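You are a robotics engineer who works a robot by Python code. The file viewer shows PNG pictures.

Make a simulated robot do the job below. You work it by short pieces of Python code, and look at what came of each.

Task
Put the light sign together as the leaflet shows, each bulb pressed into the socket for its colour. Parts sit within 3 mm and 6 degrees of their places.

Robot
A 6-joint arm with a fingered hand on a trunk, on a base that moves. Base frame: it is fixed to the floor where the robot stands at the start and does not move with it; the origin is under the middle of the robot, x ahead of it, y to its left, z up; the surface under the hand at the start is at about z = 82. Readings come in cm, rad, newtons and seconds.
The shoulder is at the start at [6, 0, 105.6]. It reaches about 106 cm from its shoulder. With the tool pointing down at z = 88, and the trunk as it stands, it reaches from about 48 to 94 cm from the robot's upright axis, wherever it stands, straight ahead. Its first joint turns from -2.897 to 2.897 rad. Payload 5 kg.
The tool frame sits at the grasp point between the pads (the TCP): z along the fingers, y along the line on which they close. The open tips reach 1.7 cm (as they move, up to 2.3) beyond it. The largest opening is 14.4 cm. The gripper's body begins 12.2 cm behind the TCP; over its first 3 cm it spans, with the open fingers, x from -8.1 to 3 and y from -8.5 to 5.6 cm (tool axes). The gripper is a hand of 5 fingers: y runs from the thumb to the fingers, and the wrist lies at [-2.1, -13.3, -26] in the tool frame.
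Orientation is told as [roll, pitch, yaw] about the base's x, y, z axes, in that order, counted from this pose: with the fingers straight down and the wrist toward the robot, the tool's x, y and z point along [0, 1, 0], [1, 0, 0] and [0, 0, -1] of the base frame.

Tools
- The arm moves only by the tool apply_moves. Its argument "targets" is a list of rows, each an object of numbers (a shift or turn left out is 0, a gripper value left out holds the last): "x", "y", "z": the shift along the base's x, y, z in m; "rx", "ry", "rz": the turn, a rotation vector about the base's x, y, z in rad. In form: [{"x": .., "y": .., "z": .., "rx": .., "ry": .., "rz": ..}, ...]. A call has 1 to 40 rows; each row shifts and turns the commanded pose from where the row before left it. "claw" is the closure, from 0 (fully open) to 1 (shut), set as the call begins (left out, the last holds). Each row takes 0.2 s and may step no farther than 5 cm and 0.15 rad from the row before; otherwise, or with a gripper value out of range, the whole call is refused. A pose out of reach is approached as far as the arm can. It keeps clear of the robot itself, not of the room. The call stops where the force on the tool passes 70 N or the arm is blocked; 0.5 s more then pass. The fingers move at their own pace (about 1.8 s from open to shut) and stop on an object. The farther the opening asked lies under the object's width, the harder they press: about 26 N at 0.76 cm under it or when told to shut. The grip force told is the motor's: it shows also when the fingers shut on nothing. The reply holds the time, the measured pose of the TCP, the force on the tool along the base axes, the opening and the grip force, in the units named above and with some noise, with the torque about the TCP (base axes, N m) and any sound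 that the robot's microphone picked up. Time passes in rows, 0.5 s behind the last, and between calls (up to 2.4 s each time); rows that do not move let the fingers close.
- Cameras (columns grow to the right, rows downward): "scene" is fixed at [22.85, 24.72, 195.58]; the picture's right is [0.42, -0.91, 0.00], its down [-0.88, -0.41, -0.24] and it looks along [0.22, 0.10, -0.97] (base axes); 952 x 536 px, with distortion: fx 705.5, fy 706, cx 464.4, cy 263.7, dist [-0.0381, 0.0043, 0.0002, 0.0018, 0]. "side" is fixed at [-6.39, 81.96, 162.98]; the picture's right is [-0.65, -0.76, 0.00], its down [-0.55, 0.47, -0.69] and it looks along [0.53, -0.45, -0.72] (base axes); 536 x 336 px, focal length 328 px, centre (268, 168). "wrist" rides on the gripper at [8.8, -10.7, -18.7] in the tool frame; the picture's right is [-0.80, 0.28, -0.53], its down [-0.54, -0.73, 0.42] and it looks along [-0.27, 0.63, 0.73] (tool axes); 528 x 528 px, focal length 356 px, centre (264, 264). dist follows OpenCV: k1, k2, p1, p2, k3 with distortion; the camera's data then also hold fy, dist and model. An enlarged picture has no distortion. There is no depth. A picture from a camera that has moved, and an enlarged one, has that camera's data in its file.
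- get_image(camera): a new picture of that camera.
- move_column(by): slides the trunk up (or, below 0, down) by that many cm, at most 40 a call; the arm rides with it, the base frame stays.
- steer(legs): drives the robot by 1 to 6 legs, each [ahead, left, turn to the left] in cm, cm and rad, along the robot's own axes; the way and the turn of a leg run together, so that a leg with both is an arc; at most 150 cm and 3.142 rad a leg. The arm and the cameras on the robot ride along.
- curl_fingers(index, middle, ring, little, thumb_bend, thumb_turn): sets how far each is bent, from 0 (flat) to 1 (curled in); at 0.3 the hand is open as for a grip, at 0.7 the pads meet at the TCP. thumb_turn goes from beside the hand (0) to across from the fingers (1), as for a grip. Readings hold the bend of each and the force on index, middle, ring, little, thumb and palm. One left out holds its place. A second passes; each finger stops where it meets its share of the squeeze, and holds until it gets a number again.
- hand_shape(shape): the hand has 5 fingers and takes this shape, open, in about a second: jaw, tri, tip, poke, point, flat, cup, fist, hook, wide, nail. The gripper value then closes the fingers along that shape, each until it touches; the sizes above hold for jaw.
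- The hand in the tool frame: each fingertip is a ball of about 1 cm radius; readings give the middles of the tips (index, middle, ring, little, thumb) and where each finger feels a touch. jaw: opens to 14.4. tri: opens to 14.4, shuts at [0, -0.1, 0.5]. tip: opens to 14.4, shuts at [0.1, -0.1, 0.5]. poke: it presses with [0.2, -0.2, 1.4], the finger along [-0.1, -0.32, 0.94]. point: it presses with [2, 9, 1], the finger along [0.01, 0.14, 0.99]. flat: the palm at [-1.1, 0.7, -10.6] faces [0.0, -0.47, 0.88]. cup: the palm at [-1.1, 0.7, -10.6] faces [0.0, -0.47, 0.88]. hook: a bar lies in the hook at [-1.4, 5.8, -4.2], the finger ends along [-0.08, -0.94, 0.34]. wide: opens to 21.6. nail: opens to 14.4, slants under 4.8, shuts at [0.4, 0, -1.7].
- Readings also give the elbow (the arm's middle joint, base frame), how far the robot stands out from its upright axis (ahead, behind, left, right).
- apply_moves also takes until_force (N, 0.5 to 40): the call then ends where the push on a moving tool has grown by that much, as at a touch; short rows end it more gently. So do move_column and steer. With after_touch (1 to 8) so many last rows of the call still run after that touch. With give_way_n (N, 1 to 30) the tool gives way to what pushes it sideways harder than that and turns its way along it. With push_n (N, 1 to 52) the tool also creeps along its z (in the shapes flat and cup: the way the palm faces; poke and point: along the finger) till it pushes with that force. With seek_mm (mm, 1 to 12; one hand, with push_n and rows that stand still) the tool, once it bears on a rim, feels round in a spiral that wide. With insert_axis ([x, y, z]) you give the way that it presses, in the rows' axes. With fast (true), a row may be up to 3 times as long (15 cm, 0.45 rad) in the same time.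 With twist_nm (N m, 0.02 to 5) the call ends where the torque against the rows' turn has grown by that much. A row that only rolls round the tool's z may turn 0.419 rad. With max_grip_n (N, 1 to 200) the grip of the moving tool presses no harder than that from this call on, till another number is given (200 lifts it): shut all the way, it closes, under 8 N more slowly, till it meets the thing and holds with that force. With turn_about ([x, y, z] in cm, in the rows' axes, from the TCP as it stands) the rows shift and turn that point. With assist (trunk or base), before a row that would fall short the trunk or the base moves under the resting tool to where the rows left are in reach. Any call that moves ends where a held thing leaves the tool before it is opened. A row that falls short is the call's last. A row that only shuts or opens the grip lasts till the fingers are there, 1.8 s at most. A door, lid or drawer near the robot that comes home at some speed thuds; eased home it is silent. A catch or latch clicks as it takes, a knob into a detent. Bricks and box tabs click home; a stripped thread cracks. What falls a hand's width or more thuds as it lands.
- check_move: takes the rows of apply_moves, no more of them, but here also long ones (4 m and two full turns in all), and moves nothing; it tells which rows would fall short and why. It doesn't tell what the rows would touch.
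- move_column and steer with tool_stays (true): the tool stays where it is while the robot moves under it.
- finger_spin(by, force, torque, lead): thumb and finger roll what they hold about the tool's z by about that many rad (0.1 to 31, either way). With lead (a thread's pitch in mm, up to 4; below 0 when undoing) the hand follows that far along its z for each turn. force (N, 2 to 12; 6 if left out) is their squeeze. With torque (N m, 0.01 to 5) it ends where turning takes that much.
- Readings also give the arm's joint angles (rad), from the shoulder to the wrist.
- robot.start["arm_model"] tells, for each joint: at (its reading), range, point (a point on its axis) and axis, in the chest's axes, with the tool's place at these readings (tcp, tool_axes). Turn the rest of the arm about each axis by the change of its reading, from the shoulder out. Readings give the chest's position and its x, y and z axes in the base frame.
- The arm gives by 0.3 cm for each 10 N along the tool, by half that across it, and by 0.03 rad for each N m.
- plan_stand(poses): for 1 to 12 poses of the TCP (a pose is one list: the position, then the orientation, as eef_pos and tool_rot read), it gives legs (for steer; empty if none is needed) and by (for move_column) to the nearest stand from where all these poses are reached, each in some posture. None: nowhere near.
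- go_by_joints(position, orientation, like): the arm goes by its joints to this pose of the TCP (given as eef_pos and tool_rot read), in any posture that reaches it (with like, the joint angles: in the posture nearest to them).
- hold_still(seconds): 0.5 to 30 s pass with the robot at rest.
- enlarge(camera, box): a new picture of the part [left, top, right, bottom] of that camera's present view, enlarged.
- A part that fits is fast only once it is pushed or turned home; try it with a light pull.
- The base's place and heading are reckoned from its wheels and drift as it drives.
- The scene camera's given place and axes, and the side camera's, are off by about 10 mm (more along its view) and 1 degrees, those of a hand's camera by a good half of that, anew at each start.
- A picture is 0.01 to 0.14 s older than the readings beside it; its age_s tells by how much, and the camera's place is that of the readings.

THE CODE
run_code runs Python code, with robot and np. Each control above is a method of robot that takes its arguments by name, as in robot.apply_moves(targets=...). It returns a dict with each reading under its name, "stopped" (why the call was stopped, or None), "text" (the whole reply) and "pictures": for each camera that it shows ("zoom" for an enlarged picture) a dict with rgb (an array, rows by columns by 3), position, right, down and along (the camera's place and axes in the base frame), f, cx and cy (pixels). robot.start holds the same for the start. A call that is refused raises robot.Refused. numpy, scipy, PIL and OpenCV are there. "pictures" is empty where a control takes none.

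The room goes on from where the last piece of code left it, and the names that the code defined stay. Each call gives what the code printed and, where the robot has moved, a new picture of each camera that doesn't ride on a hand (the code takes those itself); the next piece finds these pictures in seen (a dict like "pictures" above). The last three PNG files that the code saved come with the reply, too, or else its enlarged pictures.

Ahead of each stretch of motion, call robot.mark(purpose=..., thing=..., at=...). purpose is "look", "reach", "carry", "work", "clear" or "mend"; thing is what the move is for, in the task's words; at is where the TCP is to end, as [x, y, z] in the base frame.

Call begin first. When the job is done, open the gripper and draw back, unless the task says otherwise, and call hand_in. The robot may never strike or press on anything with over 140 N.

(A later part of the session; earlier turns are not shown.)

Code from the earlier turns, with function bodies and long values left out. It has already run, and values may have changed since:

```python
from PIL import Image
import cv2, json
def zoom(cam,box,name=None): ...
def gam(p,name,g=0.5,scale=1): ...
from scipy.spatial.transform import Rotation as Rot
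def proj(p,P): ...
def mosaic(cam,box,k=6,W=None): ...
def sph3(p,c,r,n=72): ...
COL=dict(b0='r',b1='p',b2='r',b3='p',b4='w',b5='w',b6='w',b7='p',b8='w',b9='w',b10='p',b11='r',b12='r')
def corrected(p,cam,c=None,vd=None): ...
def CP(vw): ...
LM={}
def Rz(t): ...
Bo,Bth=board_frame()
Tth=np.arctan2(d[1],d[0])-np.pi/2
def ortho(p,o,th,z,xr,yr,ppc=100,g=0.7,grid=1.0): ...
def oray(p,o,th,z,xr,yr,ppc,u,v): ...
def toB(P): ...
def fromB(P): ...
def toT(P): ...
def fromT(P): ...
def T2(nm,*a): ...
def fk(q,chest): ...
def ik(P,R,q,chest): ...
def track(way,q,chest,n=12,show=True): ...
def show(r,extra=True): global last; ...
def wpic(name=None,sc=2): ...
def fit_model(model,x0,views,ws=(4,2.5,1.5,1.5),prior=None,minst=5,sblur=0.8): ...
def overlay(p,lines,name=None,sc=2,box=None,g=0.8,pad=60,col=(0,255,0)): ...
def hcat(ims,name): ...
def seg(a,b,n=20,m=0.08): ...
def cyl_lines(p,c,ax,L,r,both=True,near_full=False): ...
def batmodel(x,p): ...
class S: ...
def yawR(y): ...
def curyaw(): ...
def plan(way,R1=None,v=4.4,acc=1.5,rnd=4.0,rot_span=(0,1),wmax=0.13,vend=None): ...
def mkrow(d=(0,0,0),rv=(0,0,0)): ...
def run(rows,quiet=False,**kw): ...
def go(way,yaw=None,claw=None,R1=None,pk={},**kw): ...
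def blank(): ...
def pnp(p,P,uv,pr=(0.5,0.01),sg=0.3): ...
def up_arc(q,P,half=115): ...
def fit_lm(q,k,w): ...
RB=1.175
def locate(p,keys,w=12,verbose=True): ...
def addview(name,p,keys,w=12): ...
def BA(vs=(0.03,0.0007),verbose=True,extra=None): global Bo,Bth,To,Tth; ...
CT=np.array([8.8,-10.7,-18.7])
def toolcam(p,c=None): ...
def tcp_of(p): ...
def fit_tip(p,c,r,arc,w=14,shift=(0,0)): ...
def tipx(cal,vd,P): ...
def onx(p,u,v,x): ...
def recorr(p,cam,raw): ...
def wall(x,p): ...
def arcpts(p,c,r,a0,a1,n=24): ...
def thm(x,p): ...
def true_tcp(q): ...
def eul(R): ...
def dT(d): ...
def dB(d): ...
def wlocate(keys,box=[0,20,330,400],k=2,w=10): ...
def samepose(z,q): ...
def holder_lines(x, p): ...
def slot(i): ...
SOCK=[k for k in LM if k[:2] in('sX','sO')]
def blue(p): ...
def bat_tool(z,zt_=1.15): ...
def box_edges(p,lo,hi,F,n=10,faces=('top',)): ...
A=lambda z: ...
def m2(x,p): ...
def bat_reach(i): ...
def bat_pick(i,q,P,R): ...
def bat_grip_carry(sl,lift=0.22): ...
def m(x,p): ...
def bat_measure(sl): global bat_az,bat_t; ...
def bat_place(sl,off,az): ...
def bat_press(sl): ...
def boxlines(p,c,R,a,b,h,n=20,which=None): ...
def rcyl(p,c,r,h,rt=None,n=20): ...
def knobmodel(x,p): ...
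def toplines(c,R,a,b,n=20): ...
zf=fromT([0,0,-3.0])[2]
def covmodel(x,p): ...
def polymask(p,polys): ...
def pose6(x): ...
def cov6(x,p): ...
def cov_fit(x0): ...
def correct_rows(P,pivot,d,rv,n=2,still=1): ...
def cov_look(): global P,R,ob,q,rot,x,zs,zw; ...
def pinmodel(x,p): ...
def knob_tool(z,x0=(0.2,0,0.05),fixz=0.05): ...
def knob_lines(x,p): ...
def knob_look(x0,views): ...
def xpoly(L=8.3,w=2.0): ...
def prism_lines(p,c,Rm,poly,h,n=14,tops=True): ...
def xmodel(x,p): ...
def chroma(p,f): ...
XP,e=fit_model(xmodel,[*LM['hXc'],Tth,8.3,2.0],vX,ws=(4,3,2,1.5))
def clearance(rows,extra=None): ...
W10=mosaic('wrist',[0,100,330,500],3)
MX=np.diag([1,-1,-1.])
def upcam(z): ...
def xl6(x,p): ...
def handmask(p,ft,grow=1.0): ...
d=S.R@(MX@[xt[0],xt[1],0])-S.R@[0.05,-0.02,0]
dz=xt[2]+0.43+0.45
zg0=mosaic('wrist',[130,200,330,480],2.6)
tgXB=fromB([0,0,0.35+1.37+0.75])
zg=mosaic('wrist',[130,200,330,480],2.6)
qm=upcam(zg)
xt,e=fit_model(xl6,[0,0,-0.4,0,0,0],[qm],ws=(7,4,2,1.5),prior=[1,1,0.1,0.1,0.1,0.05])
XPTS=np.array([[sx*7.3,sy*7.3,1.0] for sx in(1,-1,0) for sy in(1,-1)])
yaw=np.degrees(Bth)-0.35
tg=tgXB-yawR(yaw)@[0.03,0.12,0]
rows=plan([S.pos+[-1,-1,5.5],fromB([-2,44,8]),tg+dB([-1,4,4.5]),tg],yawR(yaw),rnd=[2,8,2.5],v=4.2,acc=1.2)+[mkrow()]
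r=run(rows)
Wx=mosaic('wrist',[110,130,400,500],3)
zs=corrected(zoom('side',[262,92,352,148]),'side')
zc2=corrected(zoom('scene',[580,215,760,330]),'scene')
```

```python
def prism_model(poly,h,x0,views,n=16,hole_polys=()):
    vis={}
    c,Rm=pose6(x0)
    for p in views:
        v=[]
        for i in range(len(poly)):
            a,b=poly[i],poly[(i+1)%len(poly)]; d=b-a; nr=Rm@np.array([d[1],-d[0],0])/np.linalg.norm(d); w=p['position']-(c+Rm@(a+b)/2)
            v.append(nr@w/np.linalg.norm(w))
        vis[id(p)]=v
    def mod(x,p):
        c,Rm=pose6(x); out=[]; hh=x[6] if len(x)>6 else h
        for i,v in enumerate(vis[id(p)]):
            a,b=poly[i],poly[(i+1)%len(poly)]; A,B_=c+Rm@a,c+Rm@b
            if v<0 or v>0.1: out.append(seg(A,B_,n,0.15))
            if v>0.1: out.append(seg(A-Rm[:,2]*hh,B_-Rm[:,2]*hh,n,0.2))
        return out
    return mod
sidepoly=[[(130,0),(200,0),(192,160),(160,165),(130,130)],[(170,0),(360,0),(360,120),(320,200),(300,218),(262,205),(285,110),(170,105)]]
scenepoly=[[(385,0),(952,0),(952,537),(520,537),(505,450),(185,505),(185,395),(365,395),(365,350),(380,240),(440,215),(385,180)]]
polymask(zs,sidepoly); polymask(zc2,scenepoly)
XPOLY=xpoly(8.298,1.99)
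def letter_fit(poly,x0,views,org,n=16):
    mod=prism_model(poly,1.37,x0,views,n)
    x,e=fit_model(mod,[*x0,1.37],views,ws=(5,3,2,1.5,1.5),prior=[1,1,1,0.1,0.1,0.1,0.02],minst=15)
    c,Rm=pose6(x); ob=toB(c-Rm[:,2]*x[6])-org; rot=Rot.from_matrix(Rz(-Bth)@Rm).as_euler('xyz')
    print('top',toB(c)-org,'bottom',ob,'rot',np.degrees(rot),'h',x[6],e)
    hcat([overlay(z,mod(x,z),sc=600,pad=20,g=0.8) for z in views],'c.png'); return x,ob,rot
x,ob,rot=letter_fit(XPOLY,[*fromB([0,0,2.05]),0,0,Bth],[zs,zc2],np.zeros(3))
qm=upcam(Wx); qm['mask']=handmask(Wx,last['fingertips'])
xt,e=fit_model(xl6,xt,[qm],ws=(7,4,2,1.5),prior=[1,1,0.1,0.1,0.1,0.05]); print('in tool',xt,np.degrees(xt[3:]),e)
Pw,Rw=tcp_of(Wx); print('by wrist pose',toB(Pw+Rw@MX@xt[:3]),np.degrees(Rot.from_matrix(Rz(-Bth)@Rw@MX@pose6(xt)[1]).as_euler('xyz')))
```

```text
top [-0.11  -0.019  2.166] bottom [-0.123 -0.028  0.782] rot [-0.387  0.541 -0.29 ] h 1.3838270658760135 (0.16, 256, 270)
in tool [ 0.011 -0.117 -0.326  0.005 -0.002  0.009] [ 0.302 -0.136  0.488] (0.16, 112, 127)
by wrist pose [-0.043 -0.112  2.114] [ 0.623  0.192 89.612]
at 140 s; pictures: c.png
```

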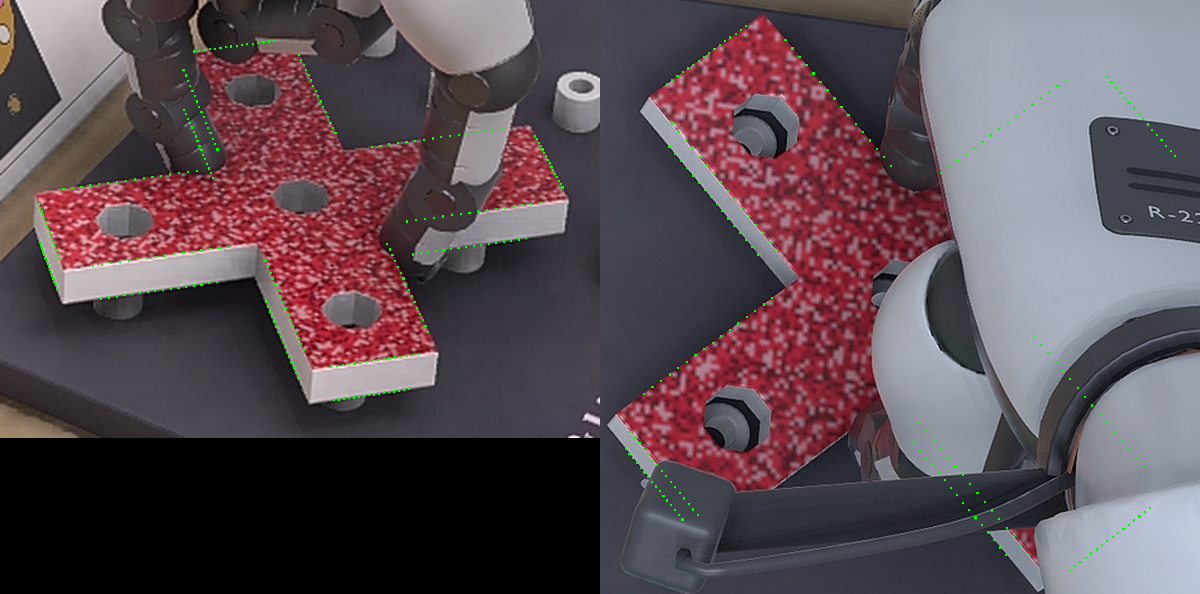

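```python
c,Rm=pose6(x); rv=Rot.from_matrix(Rz(Bth)@Rm.T).as_rotvec()
P=c+[0,0,0.34]
run(correct_rows(P,c-Rm[:,2]*1.37,dB([-ob[0]-0.02,-ob[1],0.22-ob[2]]),rv),quiet=True)
def x_look(z):
    global zs,zc2,x,ob,rot
    zs=corrected(zoom('side',[262,92,352,148]),'side'); zc2=corrected(zoom('scene',[580,215,760,330]),'scene')
    polymask(zs,[np.array(p_)+[0,(0.78-z)*14] for p_ in sidepoly]); polymask(zc2,[np.array(p_)+[-(0.78-z)*12,0] for p_ in scenepoly])
    x,ob,rot=letter_fit(XPOLY,[*fromB([0,0,z+1.38]),0,0,Bth],[zs,zc2],np.zeros(3))
x_look(0.22)
```

```text
t 141.2 pos [60.13, 9.91, 87.25] rot [0.006, -0.002, 0.288] F [-1.8, 0.6, -1.2] T [0.01, 0.03, -0.02] w 5.69 gf 18.6 stopped: None
   {'touch': [[0.07, 3.38, 0.6], None, None, None, [0.11, -3.33, 0.45]], "joints allow a turn about the tool's z of": [0.349, -1.571]}
   cmd [59.995  9.898 87.36 ] yaw 16.55 rows 3
top [-0.003  0.041  1.695] bottom [-0.003  0.052  0.311] rot [ 0.455  0.032 -0.518] h 1.3846740541261324 (0.16, 250, 265)
at 141 s; pictures: scene, side, c.png
```

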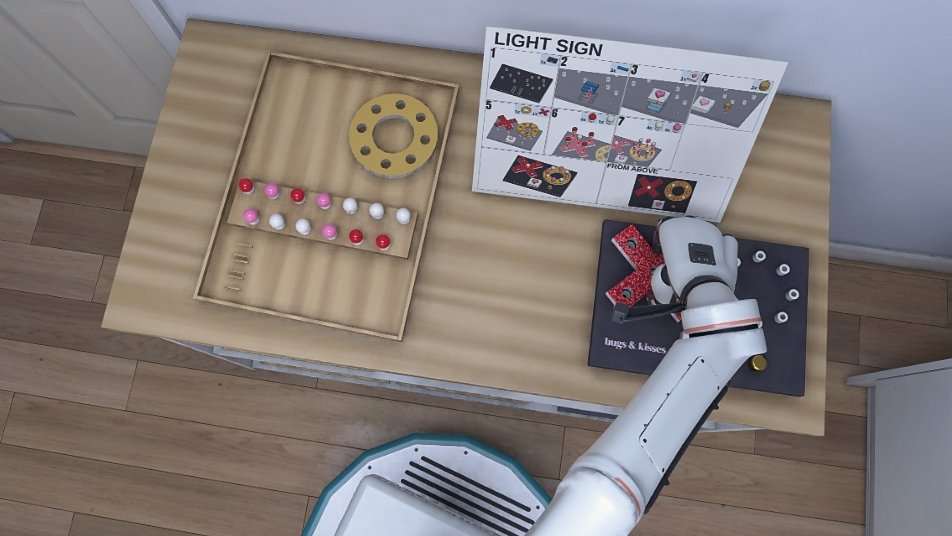

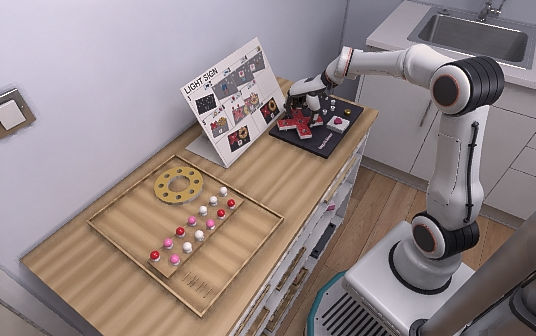

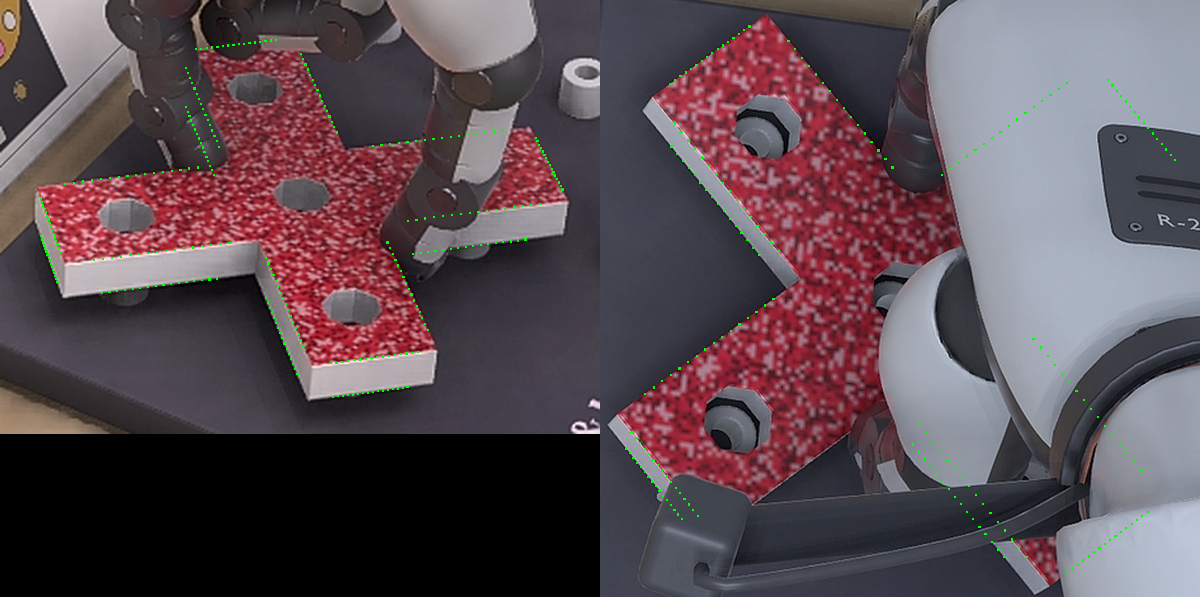

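```python
c,Rm=pose6(x); rv=Rot.from_matrix(Rz(Bth)@Rm.T).as_rotvec()*[0.5,0.5,0.9]
rows=correct_rows(c+[0,0,0.34],c-Rm[:,2]*1.37,dB([-ob[0]-0.02,-ob[1],-0.12]),rv,n=1,still=0)+[mkrow([0,0,-0.14])]*12
r=run(rows,until_force=5)
zb_=last['eef_pos'][2]-87.25+0.31
x_look(zb_)
```

```text
t 144.0 pos [59.98, 9.79, 85.6] rot [0.001, -0.005, 0.296] F [0.1, 0.6, 1.4] T [-0.02, 0.14, 0.02] w 5.69 gf 18.1 stopped: None
  tips [0.15, 3.85, 0.63] [0.14, -3.91, 0.48] mid [-1.17, -0.27, -8.34] ff [20.6, 0.0, 0.0, 0.0, 20.9, 0.0] q [0.337, 0.255, 0.0, 1.813, 0.469, 0.728, -1.272]
   {'touch': [[0.1, 3.39, 0.56], None, None, None, [0.05, -3.41, 0.41]], "joints allow a turn about the tool's z of": [0.175, -1.571]}
   cmd [59.992  9.849 85.56 ] yaw 17.02 rows 13
top [-0.074  0.041  0.022] bottom [-0.074  0.042 -1.341] rot [ 0.019 -0.011 -0.074] h 1.3634947179096253 (0.16, 232, 251)
at 144 s; pictures: scene, side, c.png
```

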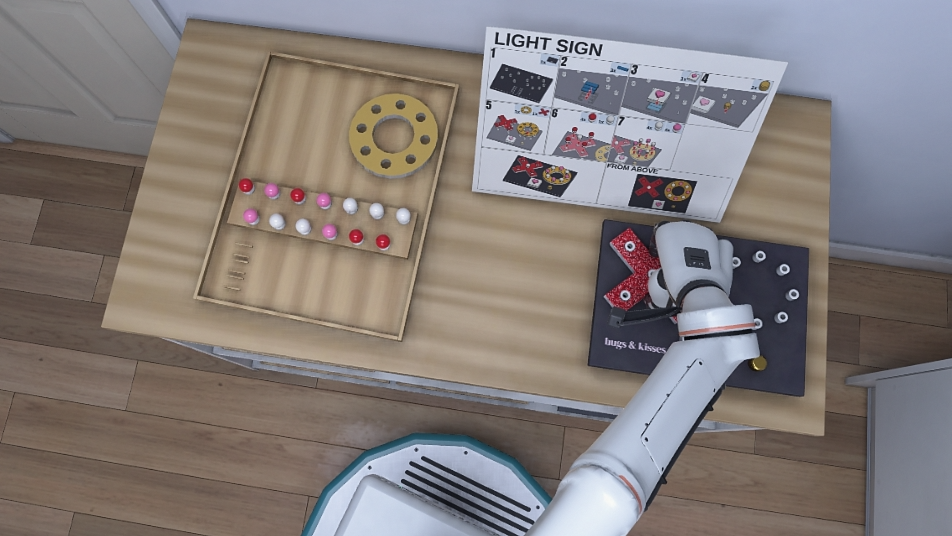

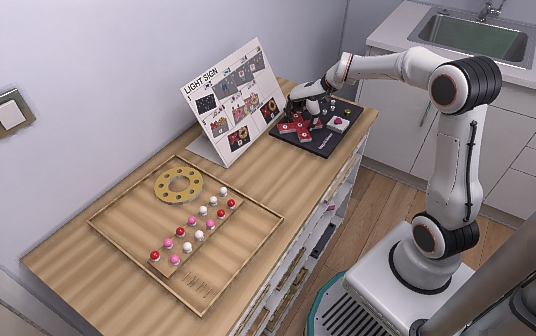

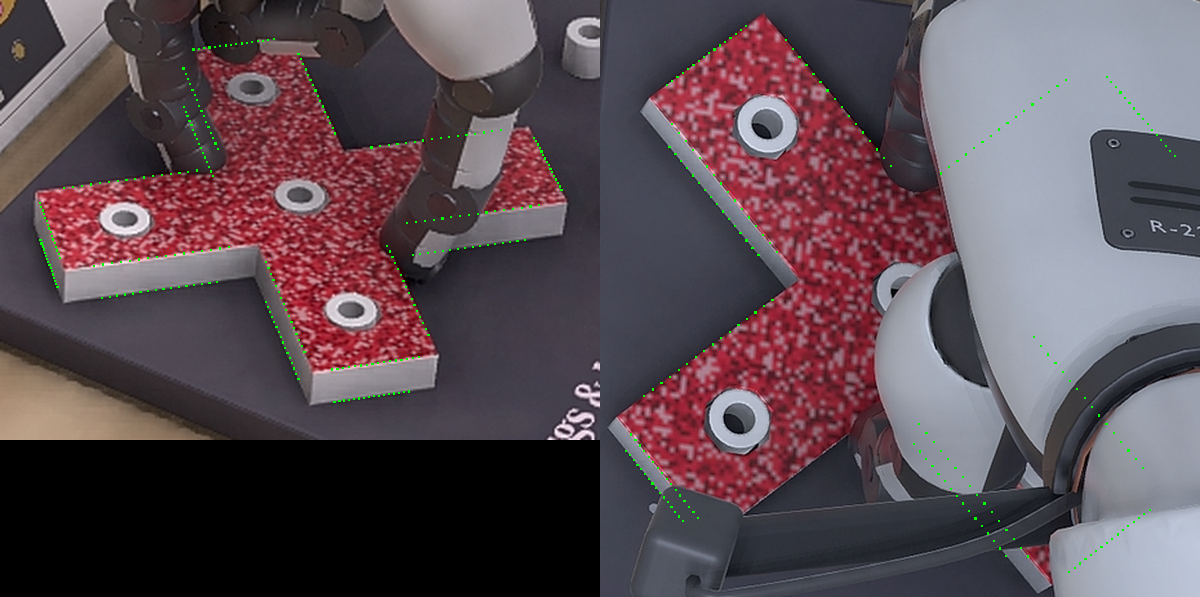

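```python
Oc=np.mean([LM['O%d'%i] for i in range(8)],0); Oth=np.mean([np.arctan2(*(LM['O%d'%i]-Oc)[1::-1])%(np.pi/4) for i in range(8)]); print(Oc,toT(Oc),np.degrees(Oth-Tth))
hcat([ortho(CP('S_tray'),Oc,Oth,Oc[2],(-8.5,8.5),(-8.5,8.5),45,0.9,grid=2),ortho(CP('W2'),Oc,Oth,Oc[2],(-8.5,8.5),(-8.5,8.5),45,0.8,grid=2)],'a.png')
```

```text
[64.755 59.116 84.112] [14.502 -8.297 -1.637] 0.0031677568149397995
at 144 s; pictures: a.png
```

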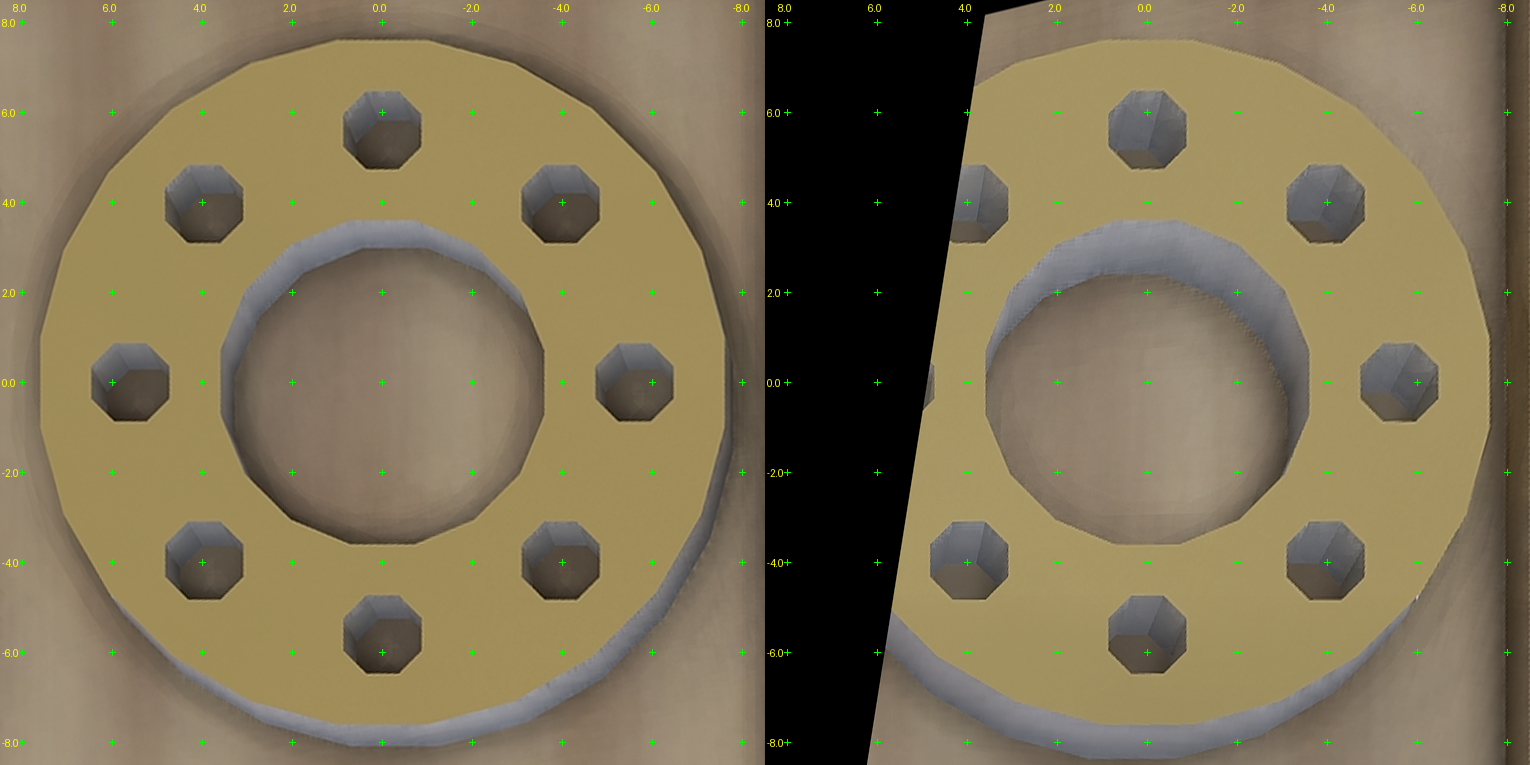

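```python
robot.mark(purpose='clear',thing='X',at=list(S.pos+[0,0,2.5]))
run([mkrow(),mkrow([0,0,0.1]),mkrow([0,0,0.6]),mkrow([0,0,1.1]),mkrow([0,0,0.8])],claw=0.47,quiet=True)
tgO=Oc+dT([-5.6,0,0]); tgO[2]=zf+1.75+2.2
robot.mark(purpose='reach',thing='O',at=list(tgO-[0,0,2.2]))
rows=plan([S.pos+dB([-1,1,4.5]),fromB([-3,38,8]),tgO+dT([-1,-1,5]),tgO],yawR(np.degrees(Tth)),rnd=[2,6,2.5])+[mkrow()]
print(len(rows),clearance(rows))
r=run(rows,claw=0.61)
def ngon(n,ap,c=(0,0),cw=False):
    a=(np.arange(n)+0.5)*2*np.pi/n; a=a[::-1] if cw else a; r_=ap/np.cos(np.pi/n)
    return np.stack([c[0]+r_*np.cos(a),c[1]+r_*np.sin(a),0*a],1)
OPOLYS=[ngon(24,7.6),ngon(16,3.6,cw=True)]+[ngon(8,0.862,(5.6*np.cos(k*np.pi/4),5.6*np.sin(k*np.pi/4)),cw=True) for k in range(8)]
OTOP=[np.concatenate([seg(pl[i],pl[(i+1)%len(pl)],5 if len(pl)>8 else 3,0.22) for i in range(len(pl))]) for pl in OPOLYS]
OSEG=[(pl[i],pl[(i+1)%len(pl)],5 if len(pl)>8 else 3) for pl in OPOLYS for i in range(len(pl))]
def o_top(x,p):
    c,Rm=pose6(x); return [c+l@Rm.T for l in OLOC]
OLOC=[seg(a,b,n_,0.22) for a,b,n_ in OSEG]
def o_tool(x0,pr=0.003):
    z=mosaic('wrist',[100,100,330,400],2.4); qm=upcam(z); qm['mask']=handmask(z,last['fingertips'])
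    xt,e=fit_model(o_top,x0,[qm],ws=(6,3,2,1.5),prior=[1,1,0.2,pr,pr,0.05],minst=12); print('O in tool',xt,np.degrees(xt[3:]),e)
    overlay(qm,o_top(xt,qm),'b.png',sc=600); return xt,z
xt,z=o_tool([0,-5.6,-(S.pos[2]-Oc[2]),0,0,0])
```

```text
t 146.3 pos [60.05, 9.91, 88.09] rot [0.001, -0.005, 0.296] F [1.3, 0.2, 0.9] T [-0.02, -0.01, 0.01] w 7.62 gf 0.0 stopped: None
   {"joints allow a turn about the tool's z of": [0.349, -1.571]}
   cmd [59.992  9.849 88.16 ] yaw 17.02 rows 5
18 3.430395939504947
t 150.9 pos [59.32, 57.82, 86.45] rot [-0.004, 0.006, 0.235] F [0.0, 0.0, -0.2] T [0.03, 0.0, -0.01] w 5.62 gf 0.1 stopped: None
  tips [0.0, 3.8, 0.58] [-0.04, -3.9, 0.4] mid [-1.22, -0.7, -6.73] ff [0.1, 0.0, 0.1, 0.1, 0.0, 0.0] q [-0.597, 0.412, 0.0, 1.566, -0.569, 0.686, 0.447]
   {"joints allow a turn about the tool's z of": [1.571, -1.92]}
   cmd [59.313 57.796 86.698] yaw 13.63 rows 18
O in tool [ 0.024 -5.692 -2.509 -0.007 -0.005  0.004] [-0.415 -0.307  0.212] (0.1, 232, 236)
at 151 s; pictures: scene, side, b.png
```

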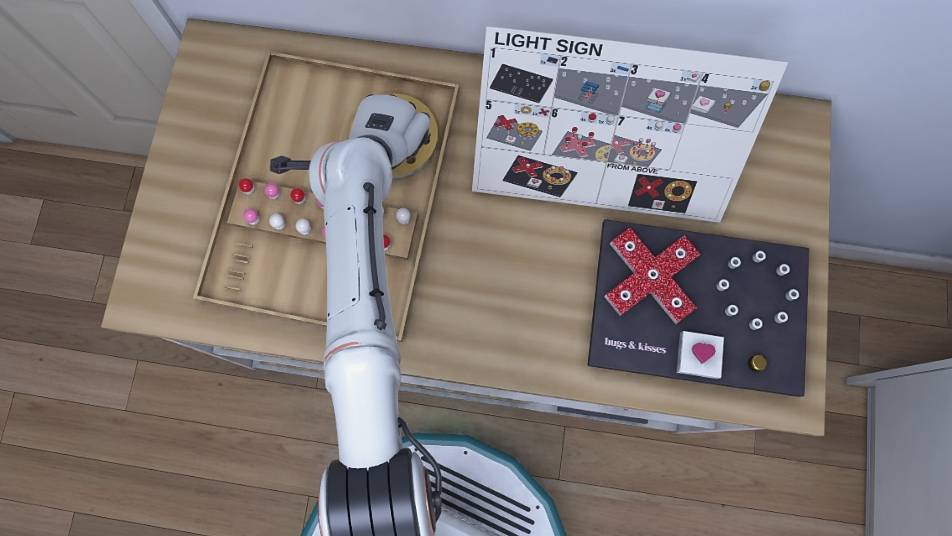

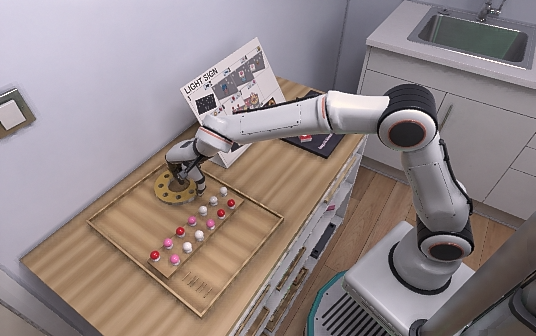

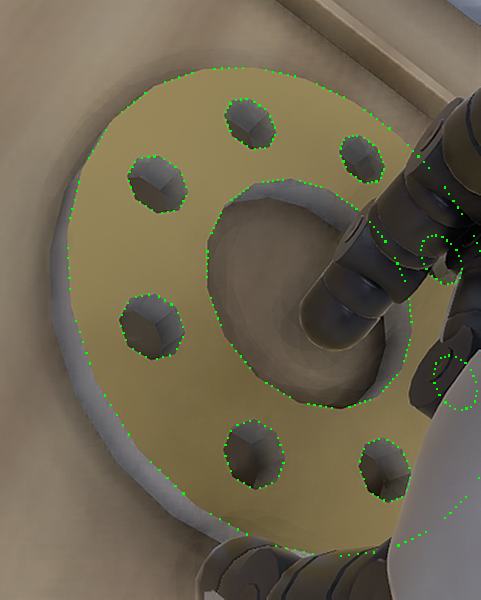

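```python
d=S.R@(MX@[xt[0],xt[1]+5.6,0])-S.R@[0.05,0.05,0]
dz=xt[2]+0.43+0.4
r=run([mkrow(d+[0,0,dz*0.3]),mkrow([0,0,dz*0.4]),mkrow([0,0,dz*0.3])]+[mkrow([0,0,-0.1])]*8,until_force=3)
assert r['eef_pos'][2]<84.6
r=run([mkrow()],claw=1.0,max_grip_n=22)
if r['finger_force']<12: r=run([mkrow()]*3)
assert 3.3<r['grip_width']<4.3
S.pos=np.array([59.36,57.8,84.4])
tgOB=fromB([-5.6,-17.0,0.35+1.37+1.0])
robot.mark(purpose='carry',thing='O',at=list(tgOB-[0,0,2.4]))
r=run([mkrow([0,0,0.3]),mkrow([0,0,0.7]),mkrow([0,0,1.2]),mkrow([0,0,0.8])])
xt,z=o_tool([0,-5.7,-0.5,0.02,0,0],pr=0.1)
```

```text
t 153.4 pos [59.5, 57.81, 84.28] rot [-0.004, 0.005, 0.236] F [0.4, 0.7, 2.1] T [0.03, -0.09, 0.01] w 5.61 gf 0.1 stopped: None
  tips [0.0, 3.8, 0.58] [-0.04, -3.9, 0.4] mid [-1.22, -0.7, -6.73] ff [2.6, 0.0, 0.0, 0.0, 0.1, 0.1] q [-0.595, 0.435, 0.0, 1.59, -0.585, 0.632, 0.496]
   {'touch': [[0.4, 3.96, 1.77], None, None, None, None], "joints allow a turn about the tool's z of": [1.571, -0.175]}
   cmd [59.359 57.781 84.219] yaw 13.63 rows 11
t 154.9 pos [59.53, 57.79, 84.26] rot [-0.004, 0.005, 0.236] F [1.0, 0.5, 1.9] T [0.04, -0.04, -0.02] w 3.76 gf 22.1 stopped: None
  tips [0.06, 2.56, 0.47] [0.01, -2.8, 0.4] mid [-1.2, -0.59, -7.08] ff [20.9, 0.0, 0.0, 0.0, 18.1, 0.0] q [-0.595, 0.435, 0.0, 1.59, -0.586, 0.632, 0.497]
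   {'mean force': [0.79, 0.31, 2.51], 'touch': [[0.16, 2.05, 0.66], None, None, None, [0.04, -2.15, 0.26]], "joints allow a turn about the tool's z of": [1.571, -0.175]}
   cmd [59.359 57.781 84.219] yaw 13.63 rows 1
t 156.1 pos [59.48, 57.47, 87.26] rot [-0.004, 0.008, 0.236] F [-0.8, -0.4, -0.8] T [-0.02, 0.06, 0.03] w 3.51 gf 22.0 stopped: None
  tips [0.15, 2.6, 0.58] [0.01, -2.8, 0.4] mid [-1.22, -0.31, -8.32] ff [19.4, 0.0, 0.1, 0.1, 19.5, 0.1] q [-0.592, 0.407, 0.0, 1.557, -0.56, 0.702, 0.426]
   {'touch': [[0.14, 1.87, 0.6], None, None, None, [0.03, -2.1, 0.47]], "joints allow a turn about the tool's z of": [1.571, -1.92]}
   cmd [59.36 57.8  87.4 ] yaw 13.63 rows 4
O in tool [ 0.249 -5.503 -0.4    0.008 -0.006  0.027] [ 0.436 -0.371  1.529] (0.11, 175, 176)
at 156 s; pictures: scene, side, b.png
```

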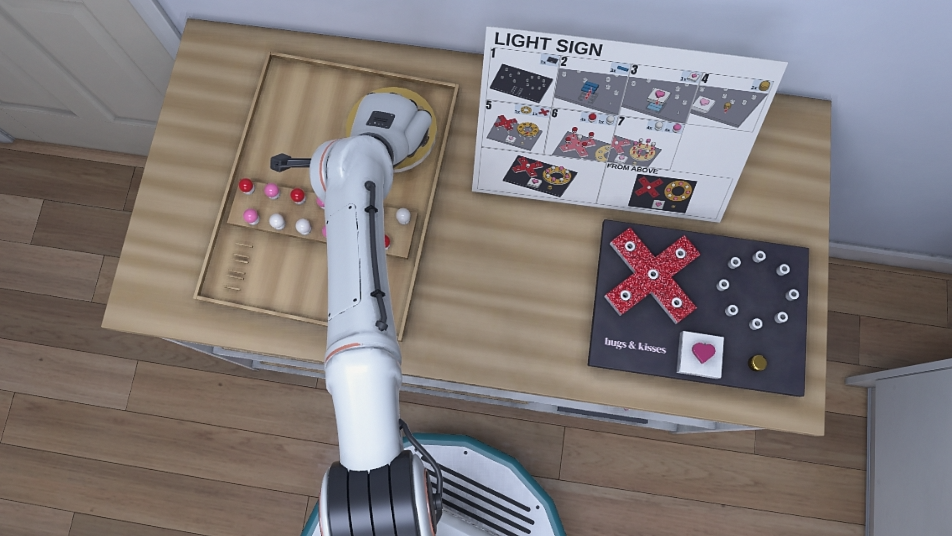

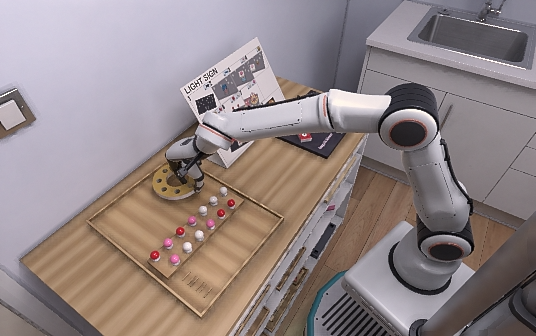

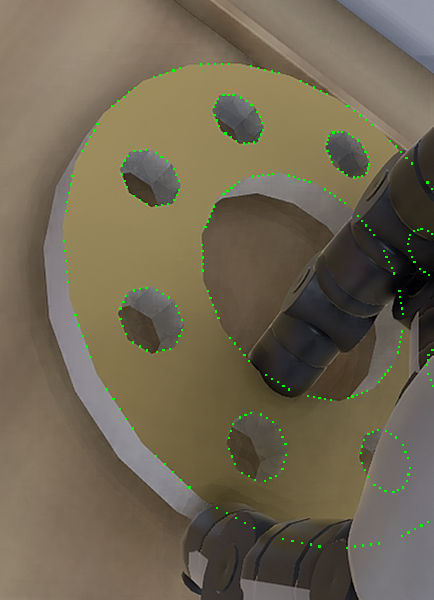

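```python
S.pos=np.array([59.36,57.62,87.35])
OPTS=np.array([[7.6*np.cos(a),5.6+7.6*np.sin(a),1.0] for a in np.linspace(0,2*np.pi,16,endpoint=False)])
yaw=np.degrees(Bth-xt[5])
tg=fromB([0,-17.0,1.0+1.37])-yawR(yaw)@(MX@xt[:3])
rows=plan([S.pos+dB([-1,0,5.5]),fromB([-6,42,8]),tg+dB([0,4,4.8]),tg],yawR(yaw),rnd=[2,5,2.5],v=4.0,acc=1.0)+[mkrow()]
cl=clearance(rows,OPTS); print(len(rows),cl); assert cl>4.5
r=run(rows)
xt,z=o_tool(xt,pr=0.1)
q,P,R,Wq=wlocate([k for k in SOCK if k[1]=='X'],box=[0,20,264,400])
c=P+R@MX@xt[:3]; Rm=R@MX@pose6(xt)[1]@Rz(-np.pi/2)
print('O by wrist',toB(c)-[0,-17,0],np.degrees(Rot.from_matrix(Rz(-Bth)@Rm).as_euler('xyz')))
zs=corrected(zoom('side',[280,75,370,131]),'side'); zc2=corrected(zoom('scene',[680,225,860,340]),'scene')
x0=[*c,*Rot.from_matrix(Rm).as_euler('xyz')]
hcat([overlay(z,o_top(x0,z),sc=700,pad=30,g=0.8) for z in (zs,zc2)],'c.png')
```

```text
26 5.430666551255646
t 162.1 pos [59.52, -7.78, 88.03] rot [0.0, 0.002, 0.267] F [-0.2, -0.3, -1.0] T [-0.02, 0.05, -0.03] w 3.46 gf 22.1 stopped: None
  tips [0.15, 2.6, 0.58] [0.09, -2.96, 0.36] mid [-1.22, -0.31, -8.32] ff [19.6, 0.1, 0.0, 0.1, 19.5, 0.1] q [0.621, 0.435, 0.0, 1.496, 0.372, 1.026, -1.499]
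   {'touch': [[0.1, 1.94, 0.56], None, None, None, [0.11, -2.13, 0.42]], "joints allow a turn about the tool's z of": [0.698, -1.222]}
   cmd [59.635 -8.043 88.222] yaw 15.08 rows 26
O in tool [ 0.157 -5.535 -0.432  0.015 -0.012 -0.002] [ 0.843 -0.698 -0.088] (0.11, 186, 188)
true tcp [59.39  -7.82  88.243] T [ -6.49  -72.082   2.495] B [ -5.679 -16.818   2.791] rot [-0.132  0.139 15.101] n 4 corr [-0.211  0.152  0.109 -0.242 -0.535 -0.763]
O by wrist [-0.142  0.192  2.346] [ 0.566  0.981 -1.591]
at 162 s; pictures: scene, side, b.png, c.png
```

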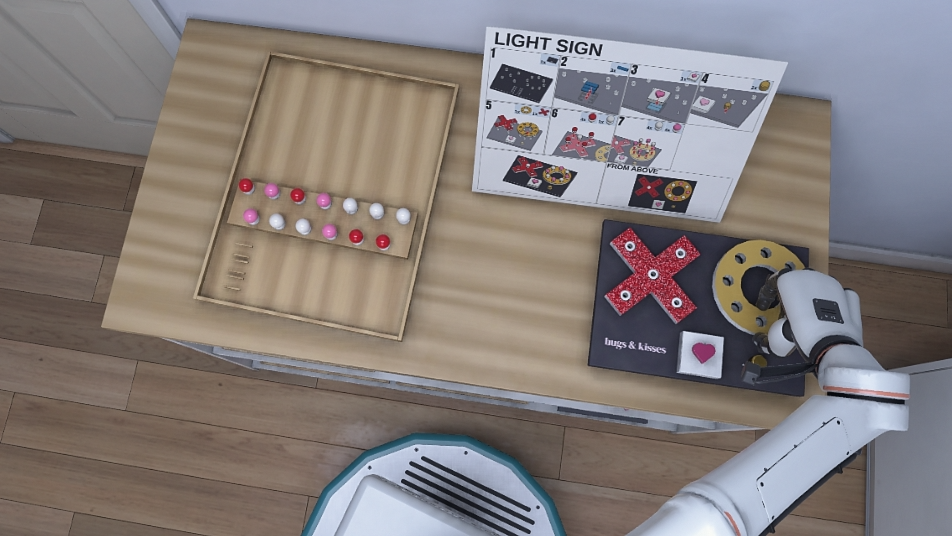

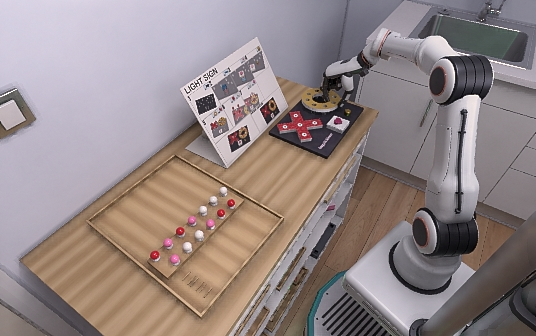

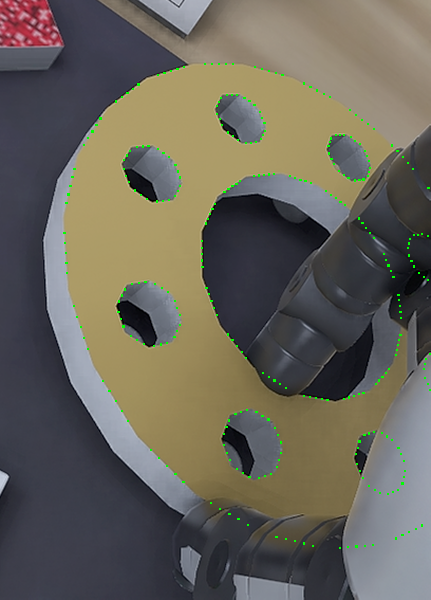

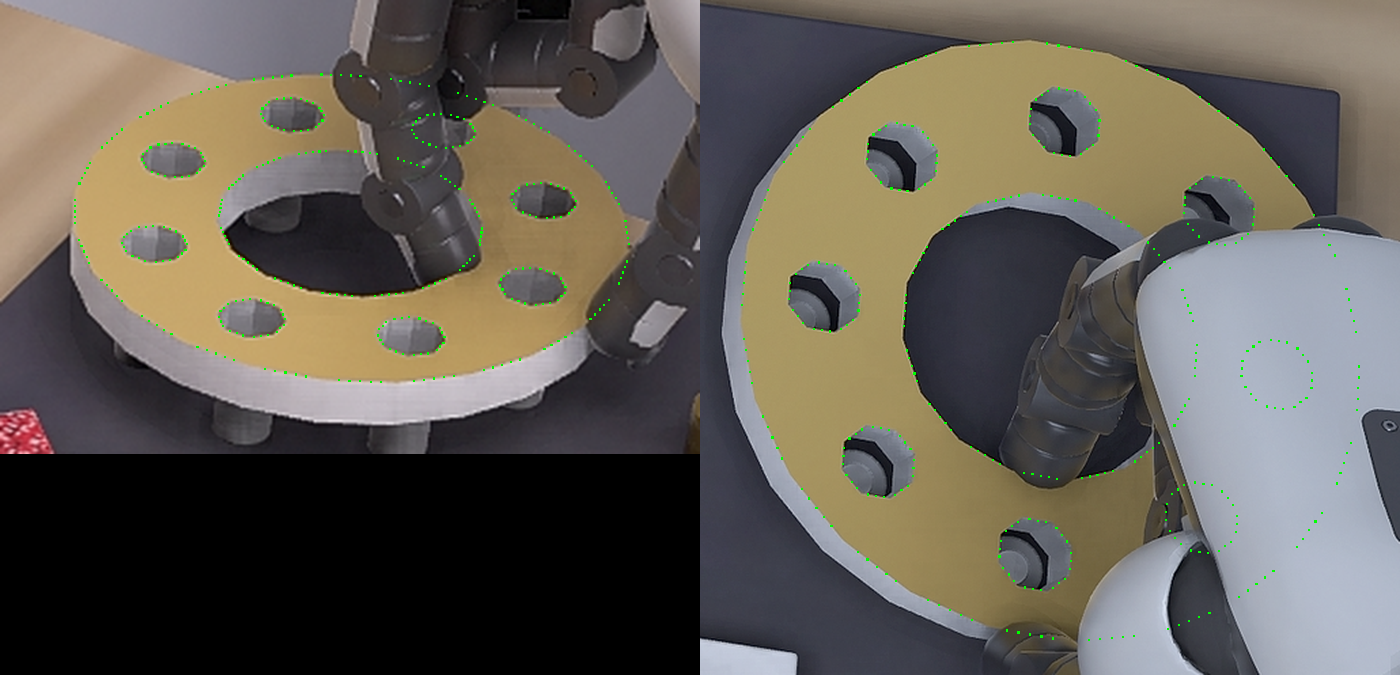

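```python
OcB=np.mean([toB(LM[k]) for k in SOCK if k[1]=='O'],0); print(OcB)
def goldmask(p):
    a=p['rgb'].astype(int); g=((a[...,0]-a[...,2])>55)&((a[...,1]-a[...,2])>42)&((a[...,0]-a[...,1])<45)
    g=cv2.morphologyEx(g.astype(np.uint8),cv2.MORPH_OPEN,np.ones((3,3),np.uint8)); p['mask']=cv2.dilate(g,np.ones((7,7),np.uint8)); return p
def o_look(x0):
    global x,ob,rot
    zs=goldmask(corrected(zoom('side',[280,75,370,131]),'side')); zc2=goldmask(corrected(zoom('scene',[680,225,860,340]),'scene'))
    x,e=fit_model(o_top,x0,[zs,zc2],ws=(5,3,2,1.5),minst=15)
    c,Rm=pose6(x); ob=toB(c-Rm[:,2]*1.37)-OcB; rot=Rot.from_matrix(Rz(-Bth)@Rm).as_euler('xyz')
    print('top',toB(c)-OcB,'bottom',ob,'rot',np.degrees(rot),e)
    hcat([overlay(z,o_top(x,z),sc=500,pad=20,g=0.8) for z in (zs,zc2)],'c.png')
o_look(x0)
c,Rm=pose6(x); rv=Rot.from_matrix(Rz(Bth)@Rm.T).as_rotvec()*0.9
S.pos=P.copy()
run(correct_rows(P,c-Rm[:,2]*1.37,dB([-ob[0],-ob[1],0.25-ob[2]]),rv,n=3),quiet=True)
o_look([*fromB(OcB+[0,0,1.62]),0,0,Bth])
```

```text
[ -0.001 -16.999  -0.001]
top [-0.129  0.192  2.326] bottom [-0.151  0.207  0.956] rot [ 0.612  0.936 -1.566] (0.12, 457, 462)
t 163.1 pos [59.85, -8.11, 87.21] rot [-0.01, -0.008, 0.288] F [-1.0, 0.7, -0.4] T [0.0, 0.05, 0.02] w 3.46 gf 22.2 stopped: None
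   {'touch': [[0.1, 1.89, 0.51], None, None, None, [0.12, -2.05, 0.41]], "joints allow a turn about the tool's z of": [0.524, -1.222]}
   cmd [59.604 -8.096 87.457] yaw 16.50 rows 4
top [ 0.012 -0.09   1.53 ] bottom [ 0.001 -0.088  0.16 ] rot [ 0.068  0.468 -0.298] (0.11, 460, 467)
at 163 s; pictures: scene, side, c.png
```

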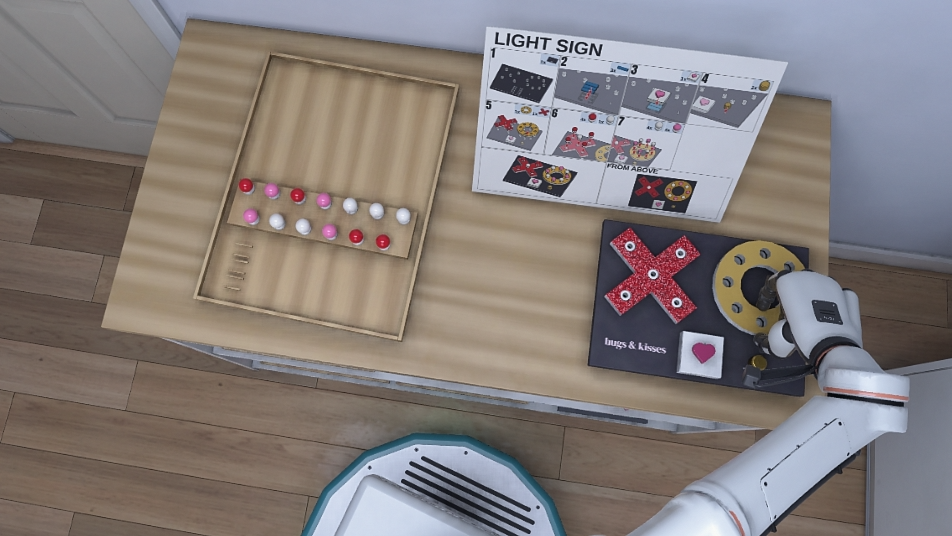

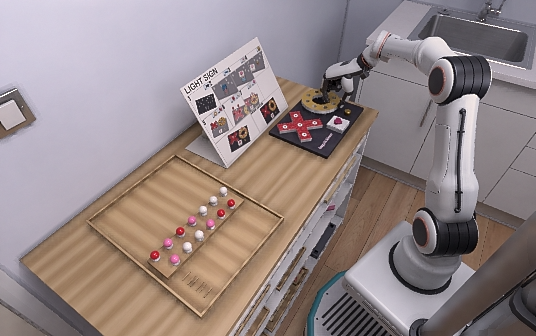

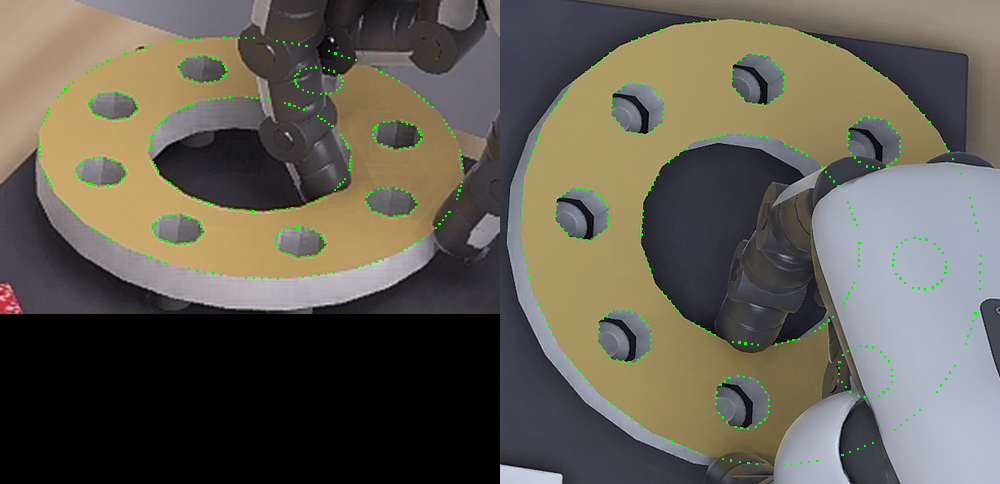

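```python
c,Rm=pose6(x); rv=Rot.from_matrix(Rz(Bth)@Rm.T).as_rotvec()*[0.5,0.7,0.9]
Pt=c+dB([-5.55,0,0.4])
rows=correct_rows(Pt,c-Rm[:,2]*1.37,dB([-ob[0],-ob[1]*0.9,0]),rv,n=1,still=0)+[mkrow([0,0,-0.08])]*2+[mkrow([0,0,-0.14])]*11
r=run(rows,until_force=5)
o_look([*fromB(OcB+[0,0,1.53+last['eef_pos'][2]-87.21]),0,0,Bth])
```

```text
t 166.1 pos [59.76, -8.06, 85.63] rot [-0.007, -0.011, 0.288] F [0.9, -1.1, 2.0] T [0.01, 0.03, 0.02] w 3.45 gf 21.9 stopped: None
  tips [0.15, 2.6, 0.58] [0.09, -2.96, 0.36] mid [-1.22, -0.31, -8.32] ff [20.4, 0.1, 0.1, 0.0, 20.6, 0.0] q [0.627, 0.463, 0.0, 1.522, 0.438, 0.986, -1.574]
   {'touch': [[0.12, 1.88, 0.54], None, None, None, [0.08, -2.2, 0.48]], "joints allow a turn about the tool's z of": [0.524, -1.222]}
   cmd [59.578 -8.046 85.726] yaw 16.77 rows 14
top [ 0.028  0.076 -0.022] bottom [ 0.027  0.074 -1.392] rot [-0.064  0.029 -0.056] (0.16, 344, 420)
at 166 s; pictures: scene, side, c.png
```

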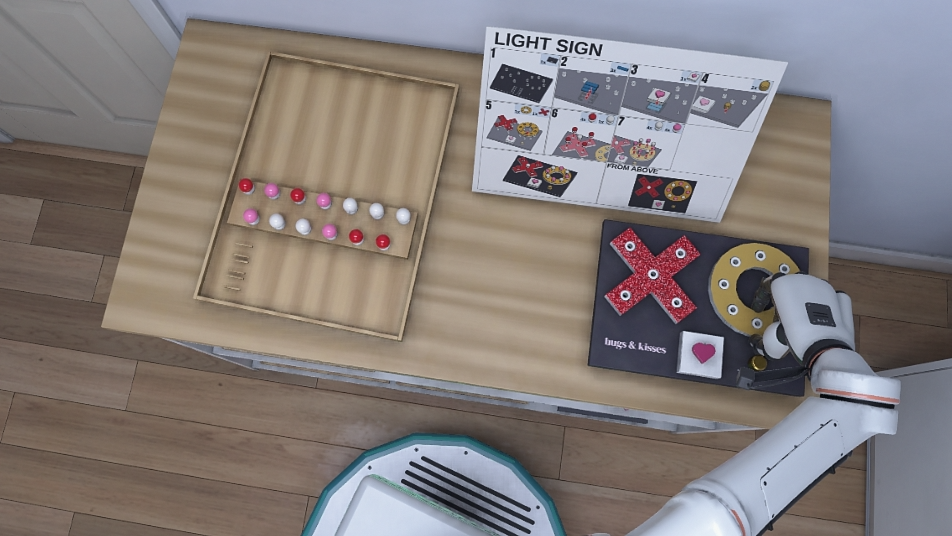

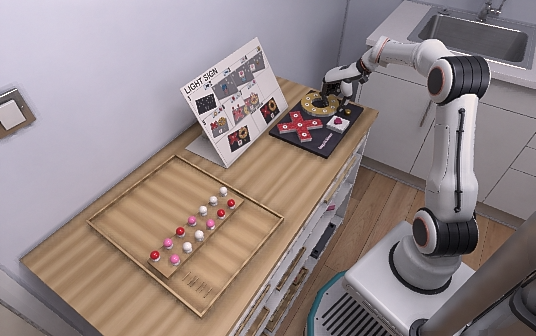

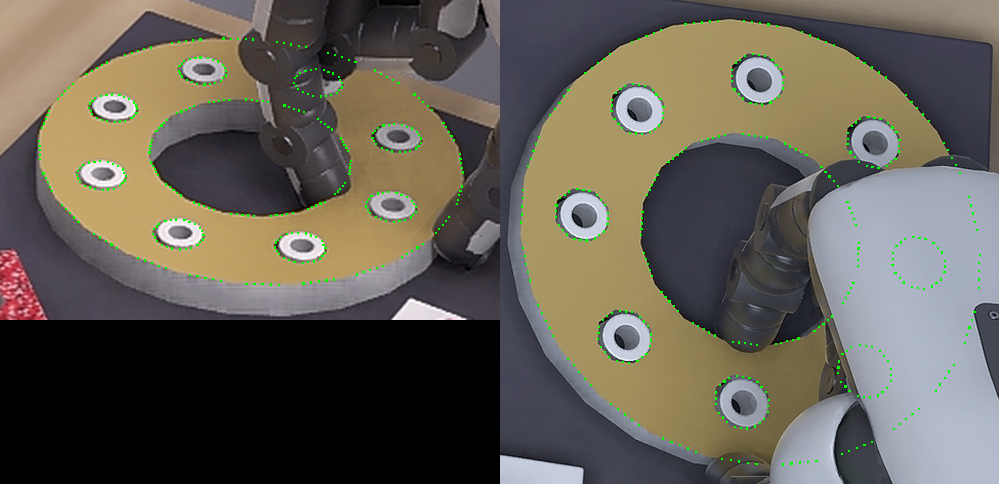

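```python
robot.mark(purpose='clear',thing='O',at=list(S.pos+[0,0,2.5]))
run([mkrow(),mkrow(dB([0.1,0,0.1])),mkrow([0,0,0.6]),mkrow([0,0,1.1]),mkrow([0,0,0.8])],claw=0.66,quiet=True)
YT=np.degrees(Tth); YB=np.degrees(Bth)
GOFF=np.array([0.10,0.08,0.55])   # where the bulb's middle should sit in the tool frame
def bulb_reach(k,pre=()):
    tg=LM[k]-yawR(YT)@GOFF
    robot.mark(purpose='reach',thing={'r':'red','w':'white','p':'pink'}[COL[k]]+' bulb',at=list(tg))
    top=93.0
    a=S.pos.copy(); a[2]=top; a+=dB([-0.5,0.5,0]); b=tg.copy(); b[2]=top-0.5; b+=dT([0,-0.7,0])
    way=[a,b,tg+[0,0,2.4]]
    if toB(a)[0]>1.5: way.insert(1,fromB([-1,22,top-Bo[2]+0.3]))
    rows=plan(way,yawR(YT),rnd=[2.5]*(len(way)-1),rot_span=(0.07,0.9))
    cl=clearance(rows); assert cl>2.0,cl
    return run(list(pre)+rows+[mkrow()],claw=0.745,quiet=True)
def bulb_lines(x,p,fl=True):
    """x: centre(3), tilt x,y ; z up"""
    c=np.array(x[:3]); Rk=Rot.from_euler('xy',x[3:5]).as_matrix()
    return [sph3(p,c,RB,90)]
def bulb_in_tool(x0,zs_=0.03,box=None,w=10):
    q0_=toolcam(dict(f=355.7,cx=264,cy=264)); uv=proj(q0_,x0); hw=44
    z=zoom('wrist',[uv[0]-hw-6,uv[1]-hw+6,uv[0]+hw-6,uv[1]+hw+6]); qm=upcam(z); qm['mask']=handmask(z,last['fingertips'],0.85); qm['wscale']=2
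    def mod(x,p): return [arcpts(p,x[:3],RB,-175,95,90)]
    x,e=fit_model(mod,MX@x0,[qm],ws=(w,5,2.5,1.5),prior=[2,2,zs_],minst=8)
    return MX@x,e,qm,mod(x,qm)
r=bulb_reach('b12')
x0=S.R.T@(LM['b12']-S.pos)
bt,e,qm,L=bulb_in_tool(x0); print(x0,bt,e)
im=overlay(qm,L,sc=1,box=[0,0,528,528])
SB=mosaic('scene',[580,205,830,400],5); DB=zoom('side',[262,84,372,165]); DB=mosaic('side',[262,84,372,165],6)
hcat([im,Image.fromarray(SB['rgb']).resize((848,660))],'a.png')
```

```text
t 168.4 pos [59.88, -8.07, 88.28] rot [-0.007, -0.014, 0.286] F [-0.6, -0.7, -0.4] T [-0.02, 0.0, 0.01] w 4.83 gf 0.1 stopped: None
   {"joints allow a turn about the tool's z of": [0.524, -1.222]}
   cmd [59.674 -8.018 88.326] yaw 16.77 rows 5
t 173.3 pos [46.88, 51.56, 88.74] rot [0.002, 0.01, 0.237] F [-0.8, 0.5, 0.4] T [0.01, -0.02, 0.0] w 3.46 gf 0.1 stopped: None
   {"joints allow a turn about the tool's z of": [2.443, -0.175]}
   cmd [46.443 51.542 88.698] yaw 13.63 rows 20
[0.1  0.08 2.95] [ 0.214 -0.15   3.015] (0.15, 59, 70)
at 173 s; pictures: scene, side, a.png
```

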